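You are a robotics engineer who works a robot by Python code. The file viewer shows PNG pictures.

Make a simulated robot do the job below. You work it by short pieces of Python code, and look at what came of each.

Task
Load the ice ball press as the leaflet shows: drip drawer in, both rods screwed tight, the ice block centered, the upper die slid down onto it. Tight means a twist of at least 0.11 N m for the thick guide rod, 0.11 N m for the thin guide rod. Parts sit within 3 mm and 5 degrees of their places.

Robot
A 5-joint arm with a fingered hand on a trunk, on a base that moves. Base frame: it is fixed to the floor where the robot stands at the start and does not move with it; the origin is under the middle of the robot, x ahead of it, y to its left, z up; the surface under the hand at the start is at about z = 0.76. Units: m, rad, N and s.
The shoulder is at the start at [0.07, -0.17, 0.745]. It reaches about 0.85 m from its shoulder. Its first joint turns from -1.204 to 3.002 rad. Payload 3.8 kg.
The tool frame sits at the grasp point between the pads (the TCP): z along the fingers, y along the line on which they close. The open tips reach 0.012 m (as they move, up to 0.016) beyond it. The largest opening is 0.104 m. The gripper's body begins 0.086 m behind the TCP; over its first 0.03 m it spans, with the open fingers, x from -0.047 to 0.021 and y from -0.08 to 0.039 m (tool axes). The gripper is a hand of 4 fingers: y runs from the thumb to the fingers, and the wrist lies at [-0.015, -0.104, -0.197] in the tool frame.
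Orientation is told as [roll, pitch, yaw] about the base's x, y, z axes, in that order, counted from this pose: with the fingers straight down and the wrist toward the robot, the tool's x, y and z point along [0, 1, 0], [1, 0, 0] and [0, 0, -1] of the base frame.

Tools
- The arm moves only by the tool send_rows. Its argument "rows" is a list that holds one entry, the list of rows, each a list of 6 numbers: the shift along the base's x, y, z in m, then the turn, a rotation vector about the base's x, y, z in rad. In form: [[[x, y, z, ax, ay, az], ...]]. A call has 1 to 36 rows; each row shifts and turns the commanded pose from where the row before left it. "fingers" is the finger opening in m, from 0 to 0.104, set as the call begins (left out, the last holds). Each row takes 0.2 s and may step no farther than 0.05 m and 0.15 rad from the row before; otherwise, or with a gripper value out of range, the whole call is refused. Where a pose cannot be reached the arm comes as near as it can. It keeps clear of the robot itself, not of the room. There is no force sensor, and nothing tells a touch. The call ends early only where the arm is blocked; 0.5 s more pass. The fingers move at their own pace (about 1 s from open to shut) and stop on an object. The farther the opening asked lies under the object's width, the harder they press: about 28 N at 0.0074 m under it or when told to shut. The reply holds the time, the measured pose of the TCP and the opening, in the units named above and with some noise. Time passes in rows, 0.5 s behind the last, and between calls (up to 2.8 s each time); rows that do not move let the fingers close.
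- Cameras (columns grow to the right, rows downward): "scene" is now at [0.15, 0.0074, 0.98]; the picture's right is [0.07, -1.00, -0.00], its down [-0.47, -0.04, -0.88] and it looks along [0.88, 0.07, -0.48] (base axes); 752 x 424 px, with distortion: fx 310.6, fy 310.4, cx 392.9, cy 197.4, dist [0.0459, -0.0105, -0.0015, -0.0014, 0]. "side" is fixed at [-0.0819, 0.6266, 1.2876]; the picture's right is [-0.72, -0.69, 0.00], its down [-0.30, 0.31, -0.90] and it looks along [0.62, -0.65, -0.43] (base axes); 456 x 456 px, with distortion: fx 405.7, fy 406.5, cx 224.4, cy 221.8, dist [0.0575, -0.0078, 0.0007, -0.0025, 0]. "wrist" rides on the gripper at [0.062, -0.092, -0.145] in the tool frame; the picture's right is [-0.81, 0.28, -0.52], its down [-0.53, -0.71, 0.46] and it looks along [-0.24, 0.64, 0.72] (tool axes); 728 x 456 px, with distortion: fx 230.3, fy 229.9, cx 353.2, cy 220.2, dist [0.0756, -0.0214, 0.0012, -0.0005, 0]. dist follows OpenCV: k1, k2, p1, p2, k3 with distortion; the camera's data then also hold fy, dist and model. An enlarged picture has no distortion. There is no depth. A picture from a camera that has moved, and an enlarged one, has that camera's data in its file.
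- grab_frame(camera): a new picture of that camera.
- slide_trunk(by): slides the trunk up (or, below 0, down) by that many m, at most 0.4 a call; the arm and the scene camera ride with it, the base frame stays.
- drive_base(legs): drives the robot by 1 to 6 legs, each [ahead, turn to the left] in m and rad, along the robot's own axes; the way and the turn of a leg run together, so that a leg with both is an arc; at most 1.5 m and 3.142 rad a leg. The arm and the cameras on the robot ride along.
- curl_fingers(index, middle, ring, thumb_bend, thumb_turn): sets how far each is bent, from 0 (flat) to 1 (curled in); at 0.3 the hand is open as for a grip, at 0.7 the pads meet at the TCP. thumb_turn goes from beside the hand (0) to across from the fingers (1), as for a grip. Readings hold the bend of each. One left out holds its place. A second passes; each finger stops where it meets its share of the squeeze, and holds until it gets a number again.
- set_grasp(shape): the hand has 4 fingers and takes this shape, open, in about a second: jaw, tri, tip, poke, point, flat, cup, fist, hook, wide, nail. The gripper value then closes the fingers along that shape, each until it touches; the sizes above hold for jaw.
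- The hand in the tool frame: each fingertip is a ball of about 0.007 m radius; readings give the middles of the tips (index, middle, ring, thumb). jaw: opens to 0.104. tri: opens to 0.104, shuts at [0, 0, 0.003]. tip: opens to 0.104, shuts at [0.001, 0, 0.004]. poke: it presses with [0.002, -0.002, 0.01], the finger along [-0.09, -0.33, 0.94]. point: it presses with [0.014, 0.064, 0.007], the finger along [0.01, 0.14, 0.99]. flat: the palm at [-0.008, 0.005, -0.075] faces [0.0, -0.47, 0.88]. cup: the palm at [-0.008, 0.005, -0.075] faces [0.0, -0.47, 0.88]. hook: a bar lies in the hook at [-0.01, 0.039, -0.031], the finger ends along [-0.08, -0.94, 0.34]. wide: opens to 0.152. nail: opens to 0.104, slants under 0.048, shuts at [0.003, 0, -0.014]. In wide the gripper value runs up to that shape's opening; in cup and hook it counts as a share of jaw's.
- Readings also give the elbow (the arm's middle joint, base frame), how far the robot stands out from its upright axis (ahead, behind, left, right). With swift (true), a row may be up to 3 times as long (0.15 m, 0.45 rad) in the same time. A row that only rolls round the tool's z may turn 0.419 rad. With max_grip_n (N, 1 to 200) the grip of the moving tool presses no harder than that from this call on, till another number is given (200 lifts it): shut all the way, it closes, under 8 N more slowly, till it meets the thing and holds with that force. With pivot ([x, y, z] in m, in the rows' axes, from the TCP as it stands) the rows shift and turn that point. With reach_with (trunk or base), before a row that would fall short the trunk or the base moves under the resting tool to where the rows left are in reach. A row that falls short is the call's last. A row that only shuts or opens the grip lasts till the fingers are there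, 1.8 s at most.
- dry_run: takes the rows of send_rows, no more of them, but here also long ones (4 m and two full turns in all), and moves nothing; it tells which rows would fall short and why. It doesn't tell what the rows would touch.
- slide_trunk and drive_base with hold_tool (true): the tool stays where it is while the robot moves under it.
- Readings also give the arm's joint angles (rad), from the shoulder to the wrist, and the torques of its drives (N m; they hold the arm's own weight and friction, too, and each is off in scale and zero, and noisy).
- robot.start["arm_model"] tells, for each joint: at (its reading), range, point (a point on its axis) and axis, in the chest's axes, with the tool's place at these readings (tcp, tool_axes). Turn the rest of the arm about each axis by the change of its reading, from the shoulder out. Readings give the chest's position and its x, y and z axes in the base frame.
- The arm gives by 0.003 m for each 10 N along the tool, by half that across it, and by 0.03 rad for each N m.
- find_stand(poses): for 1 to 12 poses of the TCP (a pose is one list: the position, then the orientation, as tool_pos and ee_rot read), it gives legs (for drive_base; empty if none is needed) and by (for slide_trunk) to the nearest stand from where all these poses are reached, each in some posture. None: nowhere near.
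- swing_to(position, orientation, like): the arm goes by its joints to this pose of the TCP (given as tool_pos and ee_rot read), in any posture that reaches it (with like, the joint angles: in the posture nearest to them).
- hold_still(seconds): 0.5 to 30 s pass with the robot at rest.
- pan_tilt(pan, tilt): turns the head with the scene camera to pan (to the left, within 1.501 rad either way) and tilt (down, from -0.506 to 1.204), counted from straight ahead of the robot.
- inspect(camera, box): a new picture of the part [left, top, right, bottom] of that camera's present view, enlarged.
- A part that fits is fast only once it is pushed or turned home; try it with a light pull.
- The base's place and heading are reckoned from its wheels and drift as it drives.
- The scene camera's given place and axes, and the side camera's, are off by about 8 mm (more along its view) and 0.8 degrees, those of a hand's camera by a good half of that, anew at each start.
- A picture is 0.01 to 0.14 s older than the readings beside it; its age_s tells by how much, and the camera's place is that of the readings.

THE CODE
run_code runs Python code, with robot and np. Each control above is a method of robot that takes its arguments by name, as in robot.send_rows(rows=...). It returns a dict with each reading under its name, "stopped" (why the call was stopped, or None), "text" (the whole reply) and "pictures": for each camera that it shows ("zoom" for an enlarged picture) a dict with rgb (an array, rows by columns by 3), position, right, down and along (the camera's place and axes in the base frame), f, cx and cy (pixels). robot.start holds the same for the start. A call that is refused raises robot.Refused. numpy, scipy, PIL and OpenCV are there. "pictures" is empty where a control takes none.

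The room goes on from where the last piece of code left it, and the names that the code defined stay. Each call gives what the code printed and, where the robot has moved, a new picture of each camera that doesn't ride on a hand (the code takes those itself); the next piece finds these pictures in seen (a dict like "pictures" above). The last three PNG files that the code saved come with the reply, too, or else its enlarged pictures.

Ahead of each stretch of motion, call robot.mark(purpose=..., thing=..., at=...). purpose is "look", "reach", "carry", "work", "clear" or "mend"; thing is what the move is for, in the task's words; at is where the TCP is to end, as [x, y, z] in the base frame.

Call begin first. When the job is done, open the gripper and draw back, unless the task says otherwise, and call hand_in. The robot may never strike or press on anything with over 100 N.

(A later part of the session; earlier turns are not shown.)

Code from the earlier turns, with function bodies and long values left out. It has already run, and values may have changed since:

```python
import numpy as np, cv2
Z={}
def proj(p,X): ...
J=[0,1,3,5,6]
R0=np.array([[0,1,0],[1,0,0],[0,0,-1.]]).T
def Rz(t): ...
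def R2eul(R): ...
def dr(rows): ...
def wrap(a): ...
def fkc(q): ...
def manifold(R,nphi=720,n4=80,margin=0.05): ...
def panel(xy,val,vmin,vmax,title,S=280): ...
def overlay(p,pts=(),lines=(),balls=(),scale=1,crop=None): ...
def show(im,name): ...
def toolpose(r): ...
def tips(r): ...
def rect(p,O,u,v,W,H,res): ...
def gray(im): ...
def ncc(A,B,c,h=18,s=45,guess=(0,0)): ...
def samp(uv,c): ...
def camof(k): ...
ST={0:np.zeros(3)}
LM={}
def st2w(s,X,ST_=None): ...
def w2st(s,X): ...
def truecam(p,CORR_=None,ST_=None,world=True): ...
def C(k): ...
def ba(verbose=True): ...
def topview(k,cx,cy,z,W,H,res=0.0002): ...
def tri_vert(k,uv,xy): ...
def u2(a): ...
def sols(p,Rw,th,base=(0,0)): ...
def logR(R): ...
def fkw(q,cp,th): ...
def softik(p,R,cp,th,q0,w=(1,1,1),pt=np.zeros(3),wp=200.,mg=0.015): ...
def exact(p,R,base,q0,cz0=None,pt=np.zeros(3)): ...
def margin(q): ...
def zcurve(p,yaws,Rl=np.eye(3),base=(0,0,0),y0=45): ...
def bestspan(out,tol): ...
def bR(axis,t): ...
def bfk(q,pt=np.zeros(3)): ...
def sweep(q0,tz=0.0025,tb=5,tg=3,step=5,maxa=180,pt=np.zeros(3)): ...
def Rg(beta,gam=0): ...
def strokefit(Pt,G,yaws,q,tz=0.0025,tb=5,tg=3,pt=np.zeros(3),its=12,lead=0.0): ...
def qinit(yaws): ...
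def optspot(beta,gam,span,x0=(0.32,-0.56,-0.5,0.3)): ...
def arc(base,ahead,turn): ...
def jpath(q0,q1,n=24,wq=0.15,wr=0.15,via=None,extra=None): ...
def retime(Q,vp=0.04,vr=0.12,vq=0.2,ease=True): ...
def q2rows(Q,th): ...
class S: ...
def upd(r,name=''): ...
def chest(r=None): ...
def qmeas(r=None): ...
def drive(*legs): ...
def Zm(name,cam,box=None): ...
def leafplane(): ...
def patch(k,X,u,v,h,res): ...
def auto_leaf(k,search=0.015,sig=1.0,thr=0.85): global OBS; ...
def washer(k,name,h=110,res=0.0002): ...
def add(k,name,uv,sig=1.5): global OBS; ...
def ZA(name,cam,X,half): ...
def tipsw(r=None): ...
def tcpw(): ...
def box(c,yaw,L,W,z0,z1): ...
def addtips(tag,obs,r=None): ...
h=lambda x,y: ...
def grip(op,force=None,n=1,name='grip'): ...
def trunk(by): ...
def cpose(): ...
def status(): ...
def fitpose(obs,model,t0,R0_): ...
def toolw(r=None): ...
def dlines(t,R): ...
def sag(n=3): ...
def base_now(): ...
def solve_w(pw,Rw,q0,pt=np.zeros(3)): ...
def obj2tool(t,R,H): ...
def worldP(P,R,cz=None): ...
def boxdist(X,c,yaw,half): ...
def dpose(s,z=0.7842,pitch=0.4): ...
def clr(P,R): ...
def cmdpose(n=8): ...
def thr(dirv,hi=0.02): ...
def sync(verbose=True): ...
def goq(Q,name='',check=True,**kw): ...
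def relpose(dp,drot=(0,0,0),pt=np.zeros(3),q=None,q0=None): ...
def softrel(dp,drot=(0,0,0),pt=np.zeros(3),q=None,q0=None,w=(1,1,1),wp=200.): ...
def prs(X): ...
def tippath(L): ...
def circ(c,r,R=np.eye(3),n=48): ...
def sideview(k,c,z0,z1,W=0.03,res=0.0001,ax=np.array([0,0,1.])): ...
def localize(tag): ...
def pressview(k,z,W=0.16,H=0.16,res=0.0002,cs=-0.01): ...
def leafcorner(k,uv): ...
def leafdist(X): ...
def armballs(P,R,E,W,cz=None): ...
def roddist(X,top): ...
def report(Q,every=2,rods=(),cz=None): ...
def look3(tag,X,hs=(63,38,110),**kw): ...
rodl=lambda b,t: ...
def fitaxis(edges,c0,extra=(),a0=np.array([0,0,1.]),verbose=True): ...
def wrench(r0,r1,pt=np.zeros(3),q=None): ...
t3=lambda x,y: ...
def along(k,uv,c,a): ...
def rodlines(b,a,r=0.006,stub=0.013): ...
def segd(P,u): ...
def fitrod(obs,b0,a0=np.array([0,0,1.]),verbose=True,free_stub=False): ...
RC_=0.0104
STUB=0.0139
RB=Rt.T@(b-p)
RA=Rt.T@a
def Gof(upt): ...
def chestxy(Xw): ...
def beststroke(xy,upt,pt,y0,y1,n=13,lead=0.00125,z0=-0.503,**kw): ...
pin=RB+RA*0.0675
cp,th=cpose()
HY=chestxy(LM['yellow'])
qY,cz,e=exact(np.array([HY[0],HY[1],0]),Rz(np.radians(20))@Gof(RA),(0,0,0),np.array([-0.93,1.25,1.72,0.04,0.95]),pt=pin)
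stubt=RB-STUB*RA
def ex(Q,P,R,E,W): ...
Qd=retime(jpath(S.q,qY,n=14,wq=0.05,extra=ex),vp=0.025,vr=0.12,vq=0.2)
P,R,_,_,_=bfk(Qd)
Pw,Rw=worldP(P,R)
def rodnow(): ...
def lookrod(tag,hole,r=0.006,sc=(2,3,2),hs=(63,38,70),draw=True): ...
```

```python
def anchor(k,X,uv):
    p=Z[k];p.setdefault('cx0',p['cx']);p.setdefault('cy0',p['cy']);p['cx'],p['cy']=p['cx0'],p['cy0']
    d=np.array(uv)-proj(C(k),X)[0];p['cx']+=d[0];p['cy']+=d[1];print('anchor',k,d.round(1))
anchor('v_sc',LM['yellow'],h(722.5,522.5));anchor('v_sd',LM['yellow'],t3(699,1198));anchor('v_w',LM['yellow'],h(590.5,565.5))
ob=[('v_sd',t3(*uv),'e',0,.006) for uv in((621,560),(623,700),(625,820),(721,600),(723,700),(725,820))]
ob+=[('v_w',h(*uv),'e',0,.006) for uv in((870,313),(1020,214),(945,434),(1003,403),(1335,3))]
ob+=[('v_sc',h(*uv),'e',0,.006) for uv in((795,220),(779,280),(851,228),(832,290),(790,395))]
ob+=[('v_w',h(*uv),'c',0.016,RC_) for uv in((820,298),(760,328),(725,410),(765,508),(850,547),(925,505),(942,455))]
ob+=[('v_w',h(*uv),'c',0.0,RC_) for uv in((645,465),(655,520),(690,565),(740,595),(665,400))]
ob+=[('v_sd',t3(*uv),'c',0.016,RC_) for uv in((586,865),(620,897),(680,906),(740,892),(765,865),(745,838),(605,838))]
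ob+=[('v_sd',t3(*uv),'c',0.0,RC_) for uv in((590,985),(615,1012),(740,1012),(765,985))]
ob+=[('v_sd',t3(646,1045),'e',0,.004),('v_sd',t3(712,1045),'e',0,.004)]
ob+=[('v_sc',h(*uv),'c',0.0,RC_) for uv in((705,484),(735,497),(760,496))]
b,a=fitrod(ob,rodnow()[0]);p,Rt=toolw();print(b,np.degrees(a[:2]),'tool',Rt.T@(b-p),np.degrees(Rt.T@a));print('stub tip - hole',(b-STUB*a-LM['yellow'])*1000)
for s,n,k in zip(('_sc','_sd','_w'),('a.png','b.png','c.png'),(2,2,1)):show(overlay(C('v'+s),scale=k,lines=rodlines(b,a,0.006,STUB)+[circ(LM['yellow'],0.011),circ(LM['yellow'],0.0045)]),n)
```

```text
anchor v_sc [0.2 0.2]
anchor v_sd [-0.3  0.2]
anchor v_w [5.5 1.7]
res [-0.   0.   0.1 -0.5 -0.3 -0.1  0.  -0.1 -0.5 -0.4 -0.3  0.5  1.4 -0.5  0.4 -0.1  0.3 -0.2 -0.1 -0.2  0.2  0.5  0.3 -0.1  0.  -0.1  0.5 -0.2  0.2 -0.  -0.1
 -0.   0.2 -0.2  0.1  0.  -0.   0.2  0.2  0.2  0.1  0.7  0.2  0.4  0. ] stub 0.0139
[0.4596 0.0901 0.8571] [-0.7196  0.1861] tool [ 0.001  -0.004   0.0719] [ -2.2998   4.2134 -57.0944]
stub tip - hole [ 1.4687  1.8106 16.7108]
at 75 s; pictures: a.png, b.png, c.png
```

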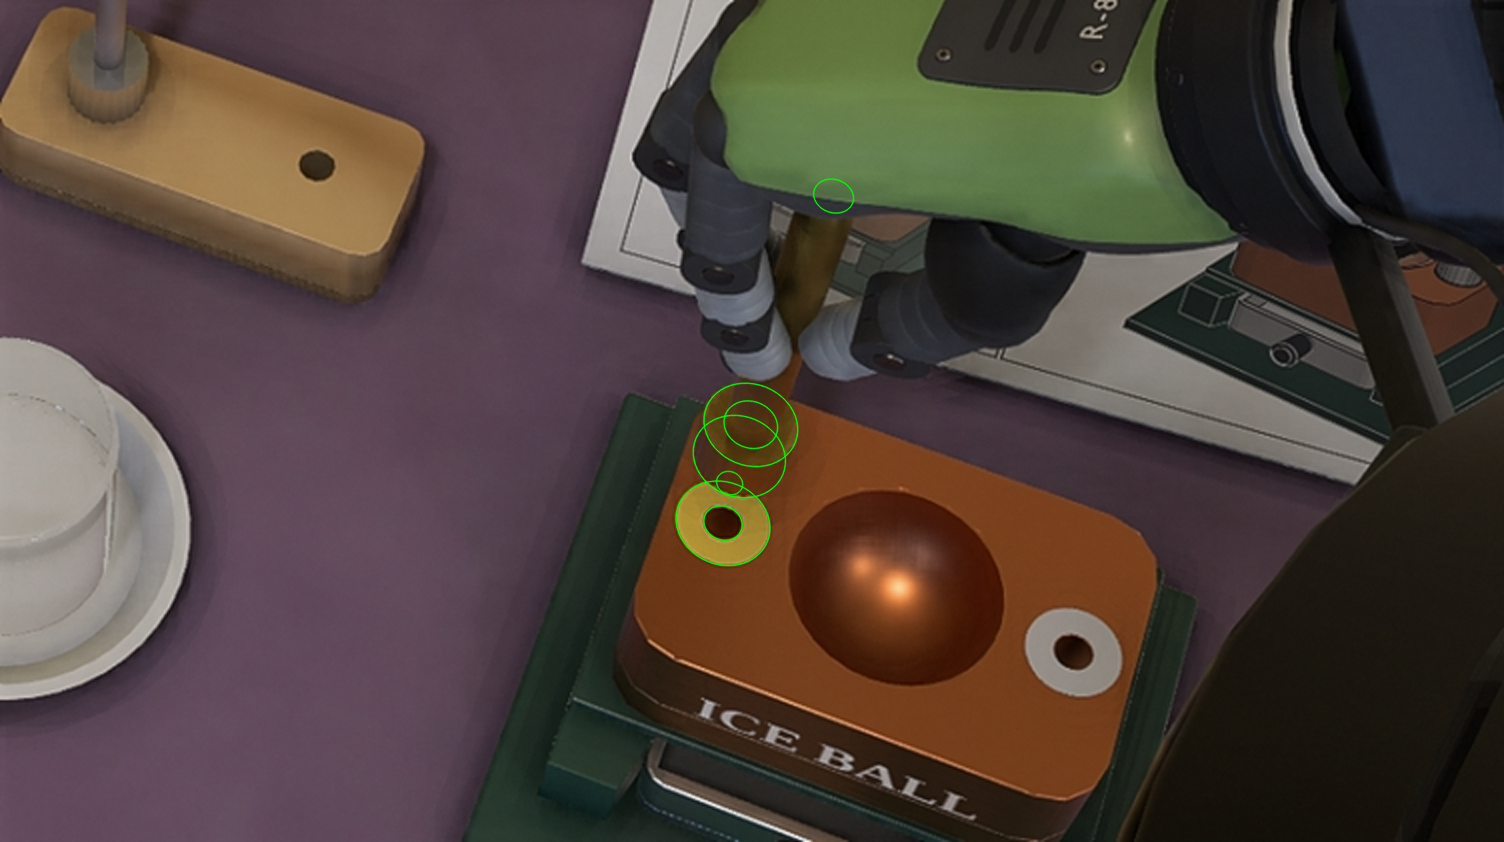

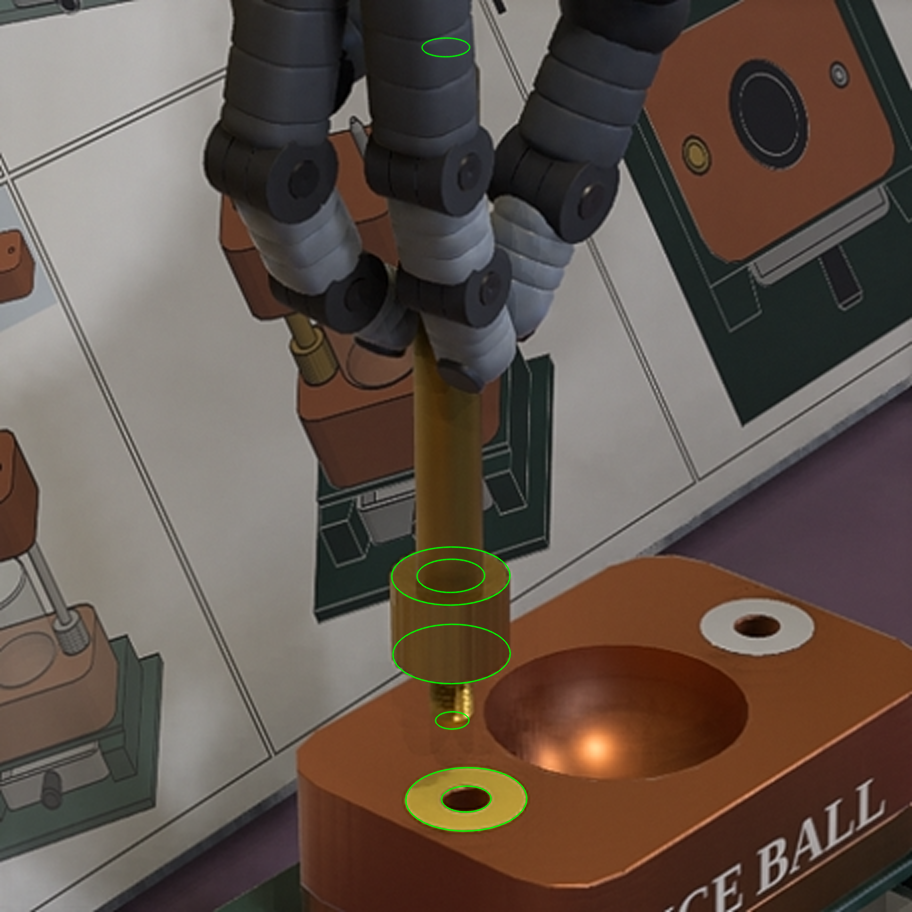

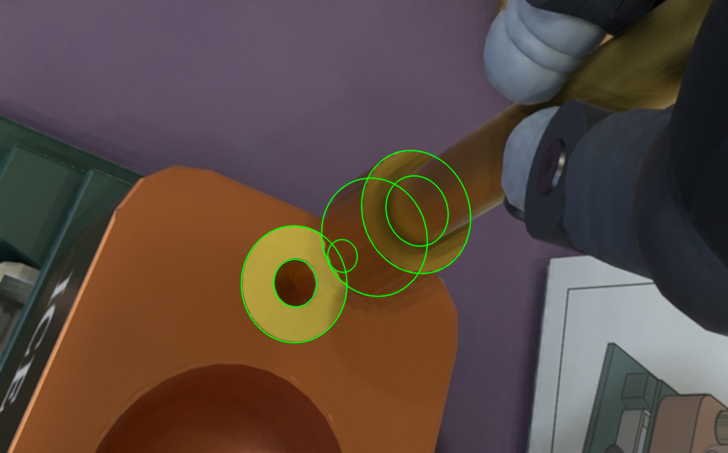

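```python
RB=Rt.T@(b-p);RA=Rt.T@a;stubt=RB-STUB*RA
sync();print(S.off)
q,dz=relpose([-0.0015,-0.0018,0],np.radians([0.15,0.5,0]),pt=stubt);print(q-S.q,-dz)
offz=S.off
robot.mark(purpose='carry',thing='thick guide rod',at=[0.453,0.092,0.903])
goq(np.array([S.q,q]),'centre')
hgt=0.0167-dz+offz;print(hgt)
r_free=S.r
lookrod('v','yellow',sc=(2,3,1))
```

```text
sync: up 0.0040 down 0.0033
0.0003515624999999999
[-0.0027 -0.0026 -0.0076  0.0151  0.0029] -0.0009718187391541893
t 76.1 tcp [0.455  0.0907 0.9271] rpy [-2.7 -4.6 87.7] open 0.0024 | cz 1.4309 (1.4320) th 67.91 | meas-cmd [-0.3 -1.7 -1.6] [ 0.32 -0.13  0.14] dq [ 0.003 -0.012 -0.004  0.005 -0.015] tau [0.4  8.68 0.96 0.42 0.12]
0.01607974376084581
at 76 s; pictures: scene, side, a.png, b.png, c.png
```

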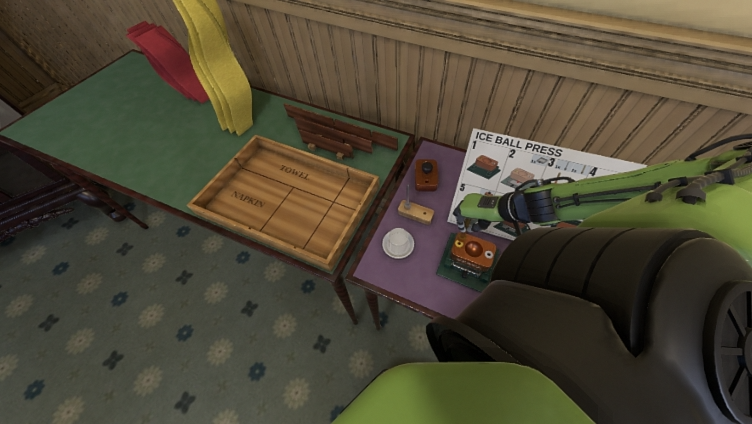

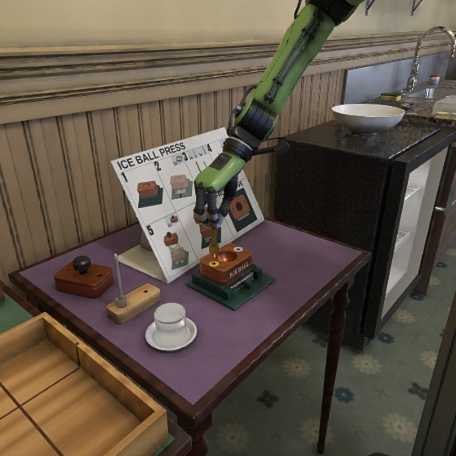

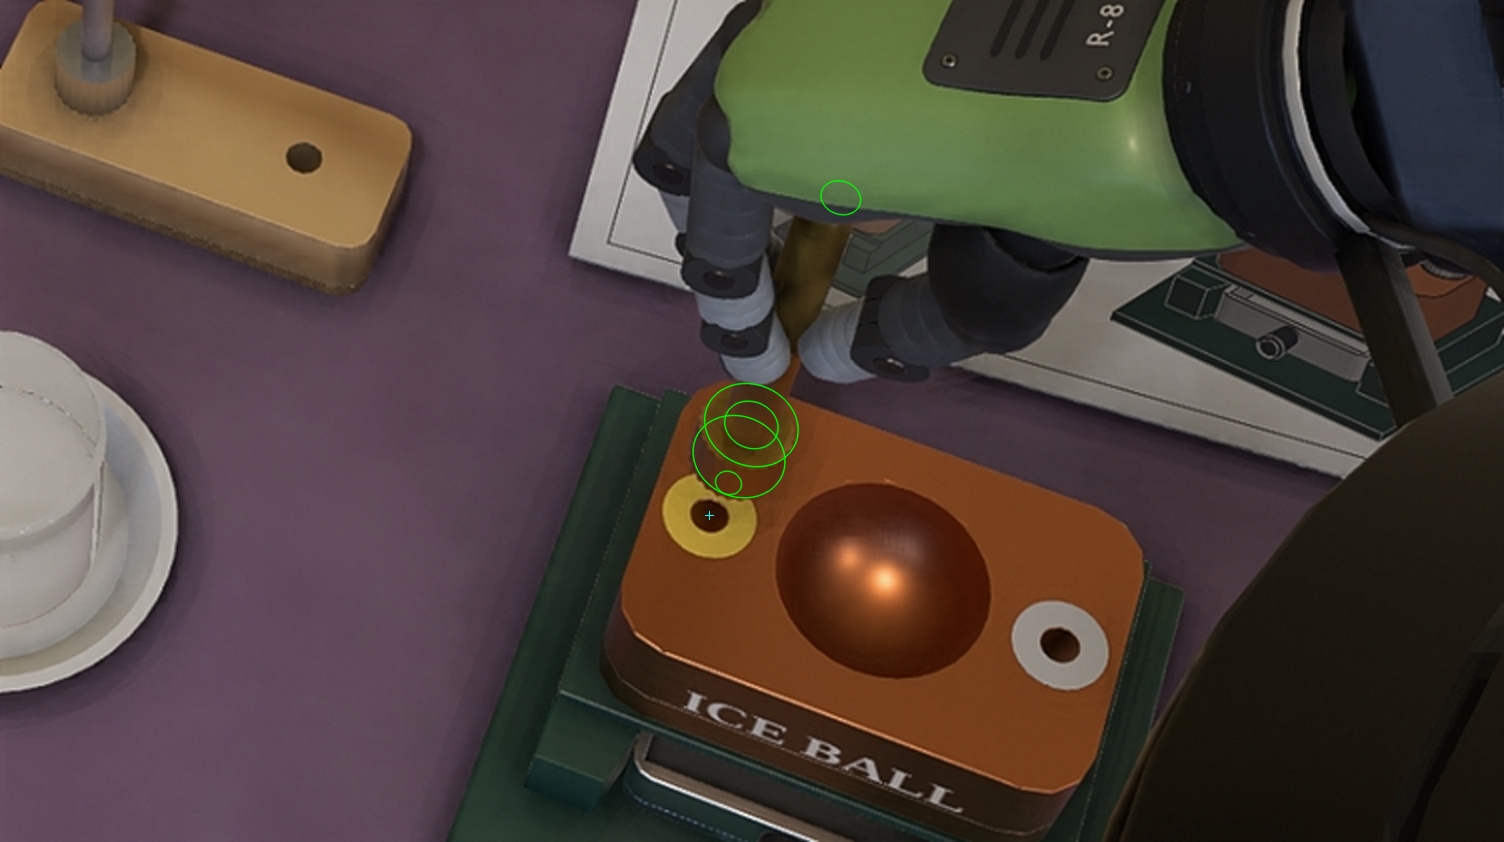

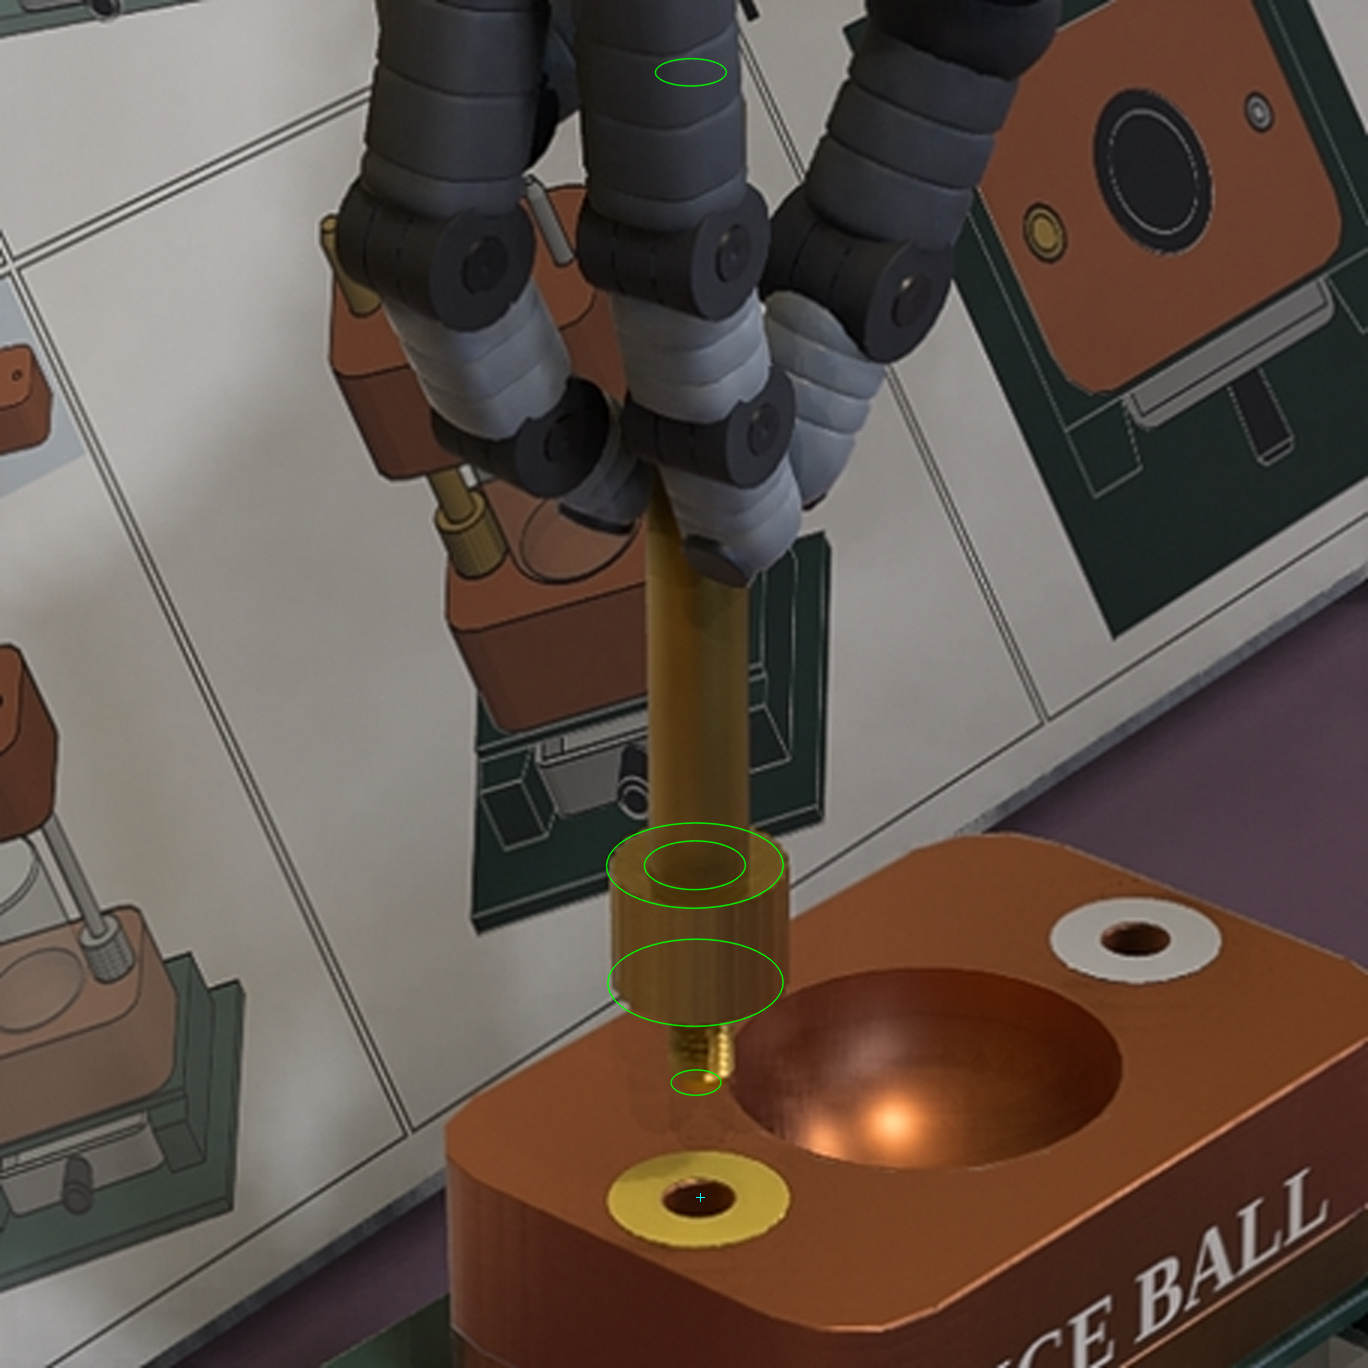

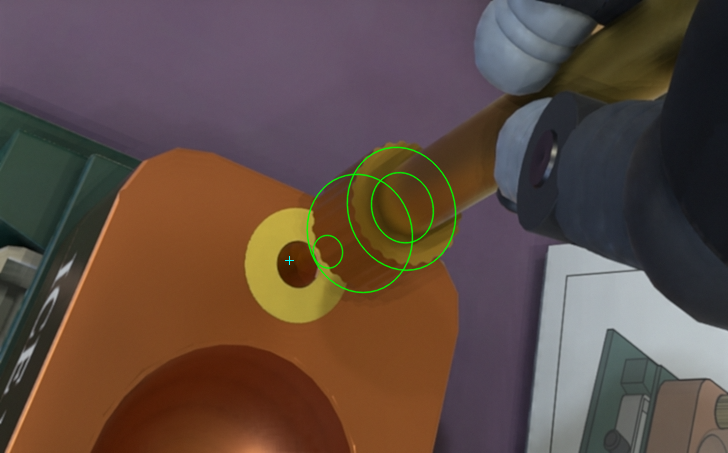

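```python
anchor('v_sc',LM['yellow'],h(709.5,515.5));anchor('v_sd',LM['yellow'],t3(699,1198));anchor('v_w',LM['yellow'],(297.3,264.3))
ob=[('v_sd',t3(*uv),'e',0,.006) for uv in((646,560),(648,700),(649,820),(748,600),(749,700),(750,820))]
ob+=[('v_w',uv,'e',0,.006) for uv in((430,141),(500,96),(462,208),(495,190))]
ob+=[('v_sc',h(*uv),'e',0,.006) for uv in((795,222),(779,280),(851,230),(832,290))]
ob+=[('v_w',uv,'c',0.016,RC_) for uv in((398,142),(368,157),(351,198),(371,247),(413,266),(450,247),(458,220))]
ob+=[('v_w',uv,'c',0.0,RC_) for uv in((311,215),(316,255),(335,279),(346,285))]
ob+=[('v_sd',t3(*uv),'c',0.016,RC_) for uv in((610,868),(645,900),(705,909),(765,895),(790,868),(770,840))]
ob+=[('v_sd',t3(*uv),'c',0.0,RC_) for uv in((612,988),(640,1015),(765,1015),(789,988))]
ob+=[('v_sd',t3(668,1045),'e',0,.004),('v_sd',t3(735,1045),'e',0,.004)]
ob+=[('v_sc',h(*uv),'c',0.0,RC_) for uv in((697,478),(720,495),(750,500))]
b,a=fitrod(ob,rodnow()[0]);p,Rt=toolw();print(b,np.degrees(a[:2]),'tool',Rt.T@(b-p),np.degrees(Rt.T@a));print('stub tip - hole',(b-STUB*a-LM['yellow'])*1000)
```

```text
anchor v_sc [0.2 0.5]
anchor v_sd [-0.3  0.2]
anchor v_w [8.6 4.2]
res [-0.1 -0.  -0.  -0.3 -0.2 -0.1 -0.4 -0.1 -0.5 -0.4  0.4  1.3 -0.6  0.2  0.4 -0.1 -0.1 -0.1  0.2  0.5  0.   0.2  0.2  0.3  0.1  0.3 -0.  -0.  -0.   0.3  0.
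  0.3 -0.   0.3  0.2  0.   0.1 -0.  -0.4 -0.1  0. ] stub 0.0139
[0.4586 0.0872 0.8559] [-0.7351  0.0183] tool [ 0.0025 -0.0036  0.0711] [ -1.9488   4.5596 -57.0808]
stub tip - hole [ 0.3962 -1.073  15.5256]
at 76 s; pictures: none, as the robot has not moved
```

```python
RB=Rt.T@(b-p);RA=Rt.T@a
trunk(-0.0205);print(wrench(r_free,S.r),S.r['fingertips'])
def lookgap(tag,hole,r=0.006,draw=True):
    ZA(tag+'_g','side',LM[hole]+[0,0,0.018],20);ZA(tag+'_w','wrist',LM[hole]+[0,0,0.02],62);ZA(tag+'_sc','scene',LM[hole]+[0,0,0.05],63)
    b,a=rodnow();L=rodlines(b,a,r,STUB) if draw else ()
    A=sideview(tag+'_g',LM[hole],0.815,0.865,W=0.04,res=0.00011)
    B=overlay(C(tag+'_w'),lines=L,pts=[LM[hole]]);D=overlay(C(tag+'_sc'),lines=L)[:,180:570]
    H=max(A.shape[0],B.shape[0],D.shape[0]);pad=lambda x:np.pad(x,((0,H-x.shape[0]),(0,0),(0,0)))
    show(np.hstack([pad(A),pad(B),pad(D)]),'a.png')
lookgap('v','yellow');print(rodnow())
```

```text
t 77.0 tcp [0.4542 0.0915 0.9066] rpy [-2.6 -4.4 87.7] open 0.0024 | cz 1.4104 (1.4105) th 67.91 | meas-cmd [-1.1 -0.8 -1.6] [ 0.16 -0.01  0.15] dq [ 0.001 -0.004 -0.002  0.006 -0.008] tau [0.25 7.75 0.09 0.52 0.04]
(array([ 0.0341, -1.3155, -1.142 ]), array([ 0.3044, -0.8569, -0.6863,  0.1539, -0.0758])) [[0.0087, 0.0055, 0.0032], [-0.0088, 0.0087, 0.0034], [-0.0257, -0.0034, -0.0661], [0.0, -0.0093, 0.0031]]
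(array([0.4576, 0.0878, 0.8354]), array([-0.0107,  0.0032,  0.9999]))
at 77 s; pictures: scene, side, a.png
```

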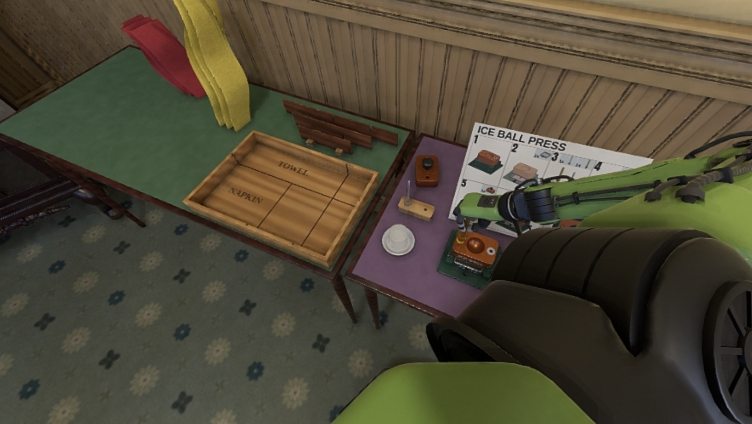

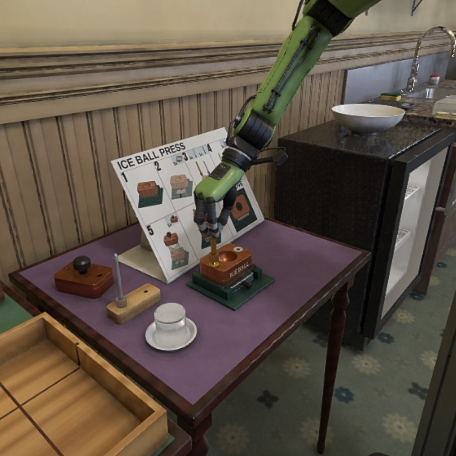

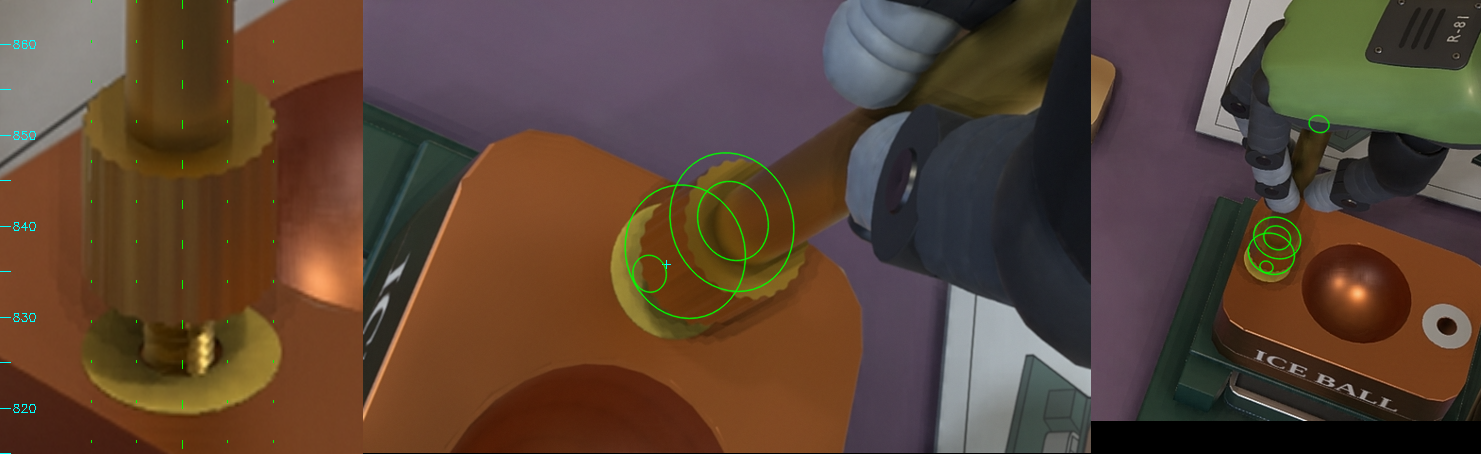

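```python
r_free=S.r
trunk(-0.006);print(wrench(r_free,S.r),S.r['fingertips'])
lookgap('v','yellow');print(rodnow())
```

```text
t 77.8 tcp [0.454  0.0911 0.9022] rpy [-2.6 -4.5 87.7] open 0.0023 | cz 1.4044 (1.4051) th 67.91 | meas-cmd [-1.3 -1.2  0. ] [ 0.27 -0.01  0.15] dq [ 0.001 -0.005 -0.002  0.005 -0.008] tau [-0.85  7.18  0.56  0.59  0.09]
(array([ 1.8353, -0.6124,  2.2733]), array([-0.0881,  0.2092,  0.1785, -0.0355,  0.0131])) [[0.0088, 0.0039, 0.0049], [-0.0107, 0.0088, 0.0044], [-0.0257, -0.0034, -0.0661], [-0.0011, -0.009, 0.0017]]
(array([0.4574, 0.0875, 0.831 ]), array([-0.0108,  0.0012,  0.9999]))
at 78 s; pictures: scene, side, a.png
```

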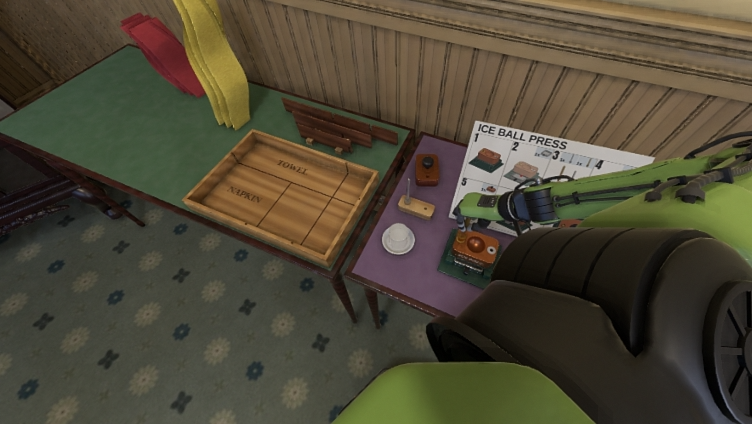

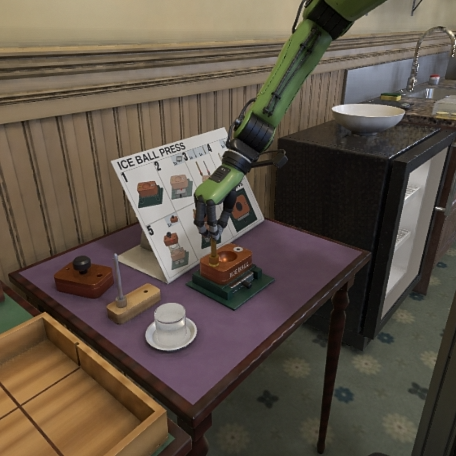

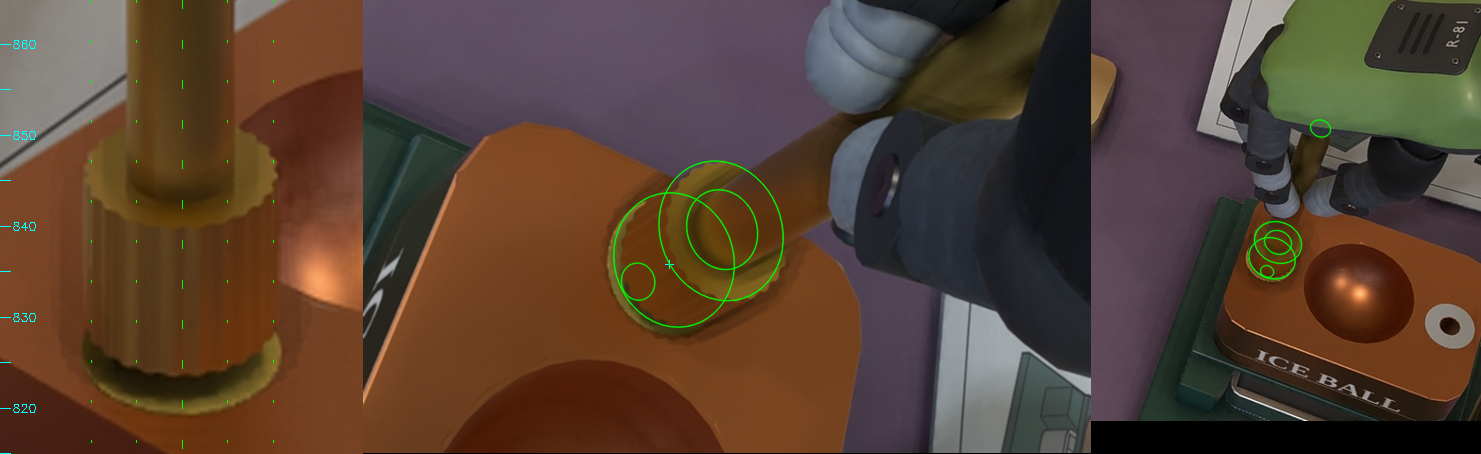

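```python
sync()
cp,th=cpose();thw=th+ST[S.stand][2]
pin=RB+RA*0.0675;P,R,_,_=fkc(S.q);Pt=P+R@pin+Rz(-thw)@np.array([0.0008,0,0]);print(pin,Pt,np.degrees(R2eul(R)))
def yawof(R): return np.arctan2(R[1,1],R[0,1])
def stroke(Pt,y1,pt,step=7.5,lead=0.0015,blend=20,q0=None,upt=np.array([0,0,-1.]),verbose=True,tz=0.0012,ease=True):
    q0=S.q if q0 is None else q0;P,R,_,_=fkc(q0);y0=np.degrees(yawof(R));n=int(np.ceil(abs(y1-y0)/step+1));w=np.ones(n)
    if ease and n>2:w[0]=w[-1]=0.5
    ys=y0+(y1-y0)*np.r_[0,np.cumsum(w)]/w.sum();Q=[q0];P0=P+R@pt;err=[]
    for y in ys[1:]:
        f=min(1,abs(y-y0)/blend);u=R[2]*(1-f)+upt*f;u/=np.linalg.norm(u);g=min(1,abs(y-y0)/10)
        tg=P0*(1-g)+Pt*g+[0,0,lead*(y-y0)/360]
        q,b=strokefit(tg,Gof(u),np.radians([y]),Q[-1][None],pt=pt,its=25,tz=tz);Q.append(q[0]);err.append(b[0]*[0.3,0.3,tz*1000,5,3,0.5])
    Q=np.array(Q);err=np.array(err)
    if verbose:print('dz',err[:,2].round(1),'\nb',err[:,3].round(1),'\ng',err[:,4].round(1),'\nxy',abs(err[:,:2]).max().round(2),'margin',min(margin(q) for q in Q).round(2),'max dq',abs(np.diff(Q,axis=0)).max().round(2))
    return Q
Qs=stroke(Pt,-115,pin);report(Qs,every=4,rods=(LM['thintop'],));print(dr(q2rows(Qs,chest()[1])))
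```

```text
sync: up 0.0034 down 0.0038
[0.0002 0.0018 0.0039] [ 0.287  -0.4351 -0.5067] [-2.6251 -4.4215 19.7815]
dz [ 0.  0.  0.  0.  0.  0. -0. -0.  0.  0.  0. -0. -0. -0. -0. -0. -0.  0.  0.] 
b [-0.6 -0.7 -0.1  0.1  0.2  0.1 -0.  -0.1 -0.1 -0.   0.  -0.  -0.  -0.   0.   0.1  0.1 -0.  -0.2] 
g [-0.3 -0.7 -0.3 -0.6 -0.5 -0.2  0.1  0.4  0.5  0.5  0.3 -0.  -0.4 -0.6 -0.8 -0.7 -0.5  0.   0.3] 
xy 0.0 margin 0.1 max dq 0.12
0 [0.4573 0.086  0.9004] [-2.6 -4.4 87.1] [-0.93  1.25  1.71  0.06  0.96] leaf 0.133 ['0.153']
4 [0.4575 0.0865 0.9005] [-0.1  0.6 60.9] [-0.91  1.22  1.86 -0.36  1.31] leaf 0.124 ['0.146']
8 [0.4567 0.087  0.9003] [ 0.1 -0.4 31. ] [-0.77  1.01  1.98 -0.85  1.5 ] leaf 0.116 ['0.158']
12 [0.4564 0.0879 0.9002] [0. 0. 1.] [-0.56  0.79  2.01 -1.33  1.63] leaf 0.113 ['0.177']
16 [0.4566 0.0888 0.9001] [ -0.1   0.7 -28.9] [-0.35  0.65  1.93 -1.72  1.87] leaf 0.118 ['0.190']
19 [0.4568 0.0893 0.9   ] [  0.2  -0.3 -47.6] [-0.23  0.59  1.84 -1.91  2.06] leaf 0.124 ['0.164']
every row is in reach
at 78 s; pictures: scene, side
```

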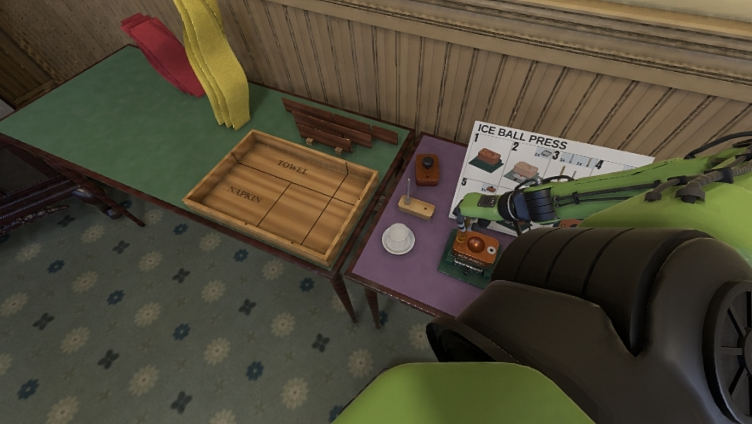

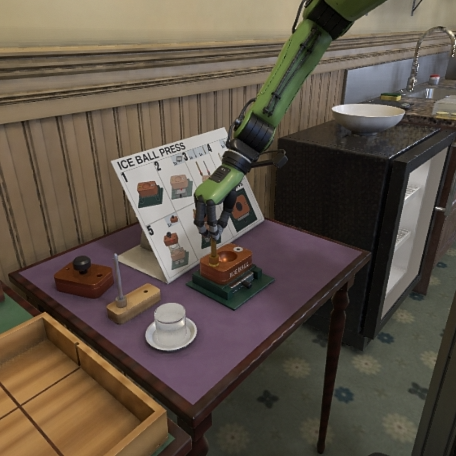

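```python
pin=np.array([-0.001,0.0009,0.0039]);P,R,_,_=fkc(S.q);Pt=P+R@pin+Rz(-thw)@np.array([0.0008,0,0]);PtY=Pt.copy()
Qs=stroke(Pt,-115,pin,verbose=False)
robot.mark(purpose='work',thing='thick guide rod',at=[0.454,0.094,0.901])
goq(Qs,'stroke 1');print(S.r['fingertips'])
lookgap('v','yellow',draw=False)
```

```text
t 82.0 tcp [0.4567 0.0951 0.9001] rpy [  0.3  -0.6 -47.3] open 0.0035 | cz 1.4044 (1.4027) th 67.91 | meas-cmd [-0.2  0.9 -0.9] [-0.05 -0.03 -0.18] dq [ 0.003  0.001  0.004 -0.009  0.001] tau [ 0.14  7.43  1.82 -1.25  0.03]
[[0.0088, 0.0039, 0.0049], [-0.0094, 0.0091, 0.003], [-0.0257, -0.0034, -0.0661], [-0.0004, -0.0097, 0.0031]]
at 82 s; pictures: scene, side, a.png
```

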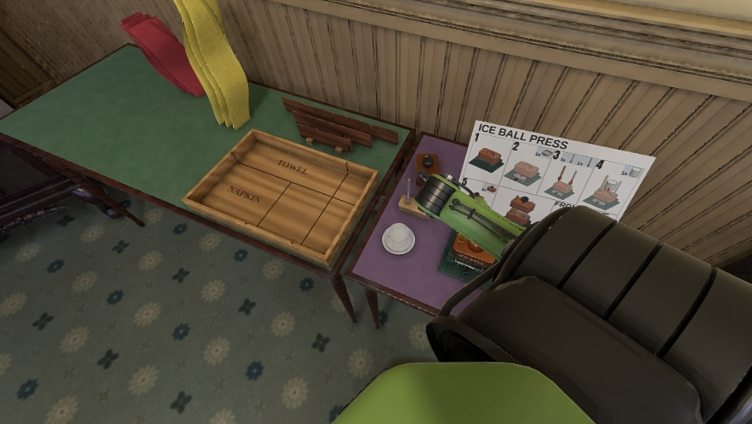

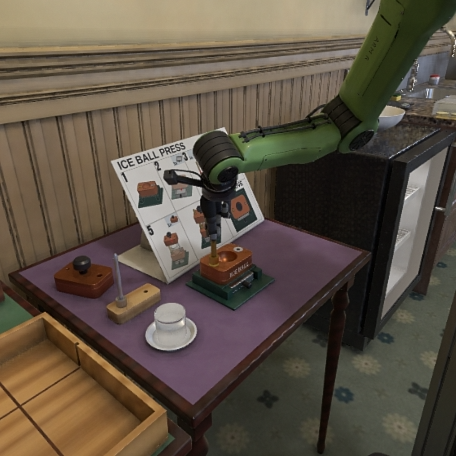

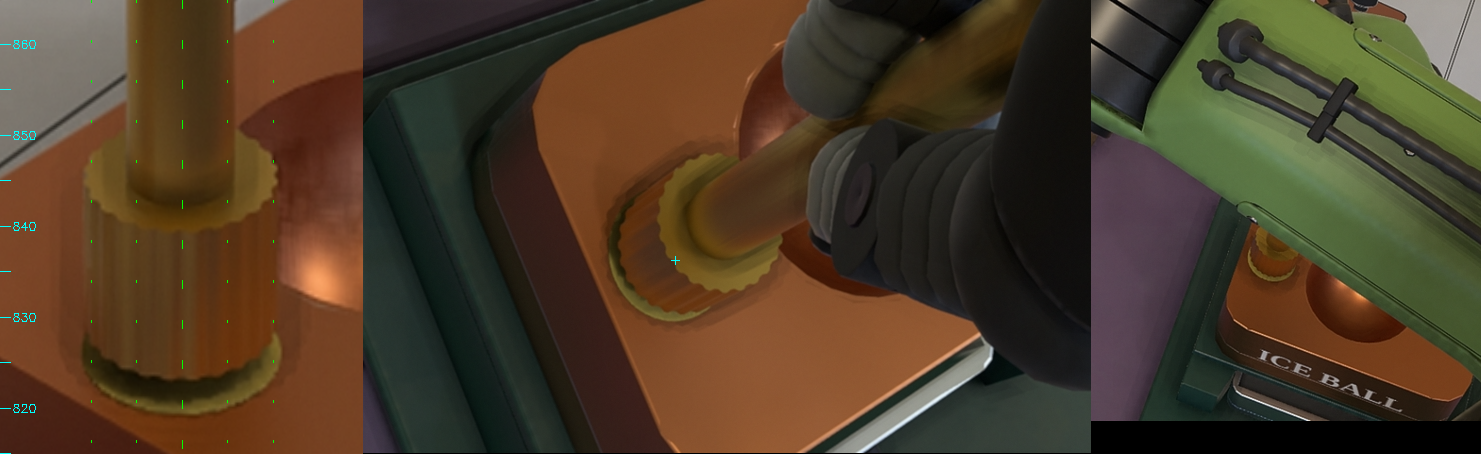

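```python
GAP={}
def collar(hole,tag=None):
    k='gap';ZA(k,'side',LM[hole]+[0,0,0.018],20)
    p=C(k);c=LM[hole];d=c-p['position'];u=np.cross(d,[0,0,1.]);u/=np.linalg.norm(u)
    im=rect(p,np.array([c[0],c[1],0.812])-u*0.02,u,np.array([0,0,1.]),0.04,0.05,0.0001)[0];GAP.setdefault(hole,[]).append(im);return im
def shiftz(A,B,r0,r1,c0=140,c1=260):
    a=A[:,c0:c1].astype(np.float32).mean(1);b=B[:,c0:c1].astype(np.float32).mean(1)
    a=np.gradient(cv2.GaussianBlur(a,(1,0),sigmaX=0.01,sigmaY=2),axis=0);b=np.gradient(cv2.GaussianBlur(b,(1,0),sigmaX=0.01,sigmaY=2),axis=0)
    ss=np.arange(-10,45);m=np.array([(a[r0:r1]*b[r0+s:r1+s]).sum()/np.sqrt((b[r0+s:r1+s]**2).sum()) for s in ss]);i=np.argmax(m)
    return 0.1*(ss[i]+(0.5*(m[i-1]-m[i+1])/(m[i-1]-2*m[i]+m[i+1]) if 0<i<len(m)-1 else 0))
def sunk(hole):
    L=GAP[hole];return round(shiftz(L[0],L[-1],150,250),2)
collar('yellow')
PtE=PtY+[0,0,-0.0006]
Qup=stroke(PtE,20,pin,step=8.3,lead=0.0,blend=1)
Qdn=stroke(PtE,-120,pin,q0=Qup[-1],step=7.8,lead=0.00125,blend=1)
Qup2=stroke(PtE,20,pin,q0=Qdn[-1],step=8.3,lead=0.0,blend=1,verbose=False);Qup2[-1]=Qup[-1]
def back(Q,op=0.028):
    goq(np.vstack([Q[:1],Q[:1],Q]),'back',fingers=op)
def turn(Q,f=10):
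    upd(robot.send_rows(rows=[[[0.]*6]],fingers=0.0,max_grip_n=float(f)),'grip');S.rg=S.r;print('   grip',np.array(S.r['fingertips'])[[0,1,3],:2].ravel(),np.array(S.r['joint torques'])[J]);goq(Q,'stroke');print('   end ',np.array(S.r['fingertips'])[[0,1,3],:2].ravel())
back(Qup);collar('yellow');print('sunk',sunk('yellow'))
turn(Qdn);collar('yellow');print('sunk',sunk('yellow'))
back(Qup2);turn(Qdn);collar('yellow');print('sunk',sunk('yellow'))
show(np.hstack(GAP['yellow']),'a.png')
```

```text
dz [ 0.  -0.  -0.  -0.  -0.  -0.   0.   0.   0.   0.  -0.   0.   0.   0.  -0.  -0.1 -0.2 -0.2] 
b [-0.1  0.1  0.1  0.  -0.  -0.   0.   0.  -0.1 -0.2 -0.1  0.   0.1  0.1  0.   1.   3.5  5.2] 
g [ 0.2 -0.3 -0.5 -0.6 -0.4 -0.1  0.2  0.5  0.6  0.6  0.3 -0.  -0.3 -0.4  0.1  1.2  2.4  2.9] 
xy 0.01 margin 0.1 max dq 0.13
dz [-0.2 -0.1 -0.   0.   0.   0.  -0.   0.   0.   0.   0.  -0.  -0.  -0.  -0.  -0.  -0.   0.   0. ] 
b [ 3.5  1.1  0.   0.1  0.1  0.  -0.1 -0.2 -0.1 -0.   0.  -0.  -0.  -0.   0.   0.1  0.  -0.4 -0.7] 
g [ 2.4  1.3  0.2 -0.3 -0.3 -0.   0.3  0.5  0.6  0.5  0.3 -0.1 -0.4 -0.6 -0.6 -0.4 -0.   0.7  1.1] 
xy 0.01 margin 0.06 max dq 0.13
t 87.3 tcp [0.4548 0.0919 0.9003] rpy [-5.3 -2.8 88.1] open 0.0305 | cz 1.4044 (1.4048) th 67.91 | meas-cmd [-0.6 -0.  -0.7] [-0.04 -0.07  0.12] dq [-0.    -0.002  0.003 -0.006 -0.003] tau [-0.54  8.04  0.77  0.28  0.16]
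sunk 0.03
   grip [ 0.0091  0.0064 -0.0093  0.0124  0.0012 -0.0083] [0.19 7.91 0.36 0.5  0.04]
t 93.2 tcp [0.4575 0.0971 0.8999] rpy [  0.9  -0.9 -52.1] open 0.0038 | cz 1.4044 (1.4026) th 67.91 | meas-cmd [ 0.6  2.6 -0.6] [ 0.26 -0.09 -0.04] dq [ 0.001 -0.001  0.003 -0.001  0.001] tau [ 0.84  8.54  1.83 -1.29  0.07]
   end  [ 0.009   0.0049 -0.009   0.0109  0.0003 -0.0078]
sunk 0.44
Traceback (most recent call last):
  File "code70", line 24, in <module>
    back(Qup2);turn(Qdn);collar('yellow');print('sunk',sunk('yellow'))
    ~~~~^^^^^^
  File "code70", line 19, in back
    goq(np.vstack([Q[:1],Q[:1],Q]),'back',fingers=op)
    ~~~^^^^^^^^^^^^^^^^^^^^^^^^^^^^^^^^^^^^^^^^^^^^^^
  File "code39", line 13, in goq
    r=upd(robot.send_rows(rows=[part.tolist()],**kw),name);S.off=0.0
          ~~~~~~~~~~~~~~~^^^^^^^^^^^^^^^^^^^^^^^^^^^
Refused: row 19 steps farther than a row can; nothing moved
at 93 s; pictures: scene, side, 472_zoom.png, 476_zoom.png, 481_zoom.png
```

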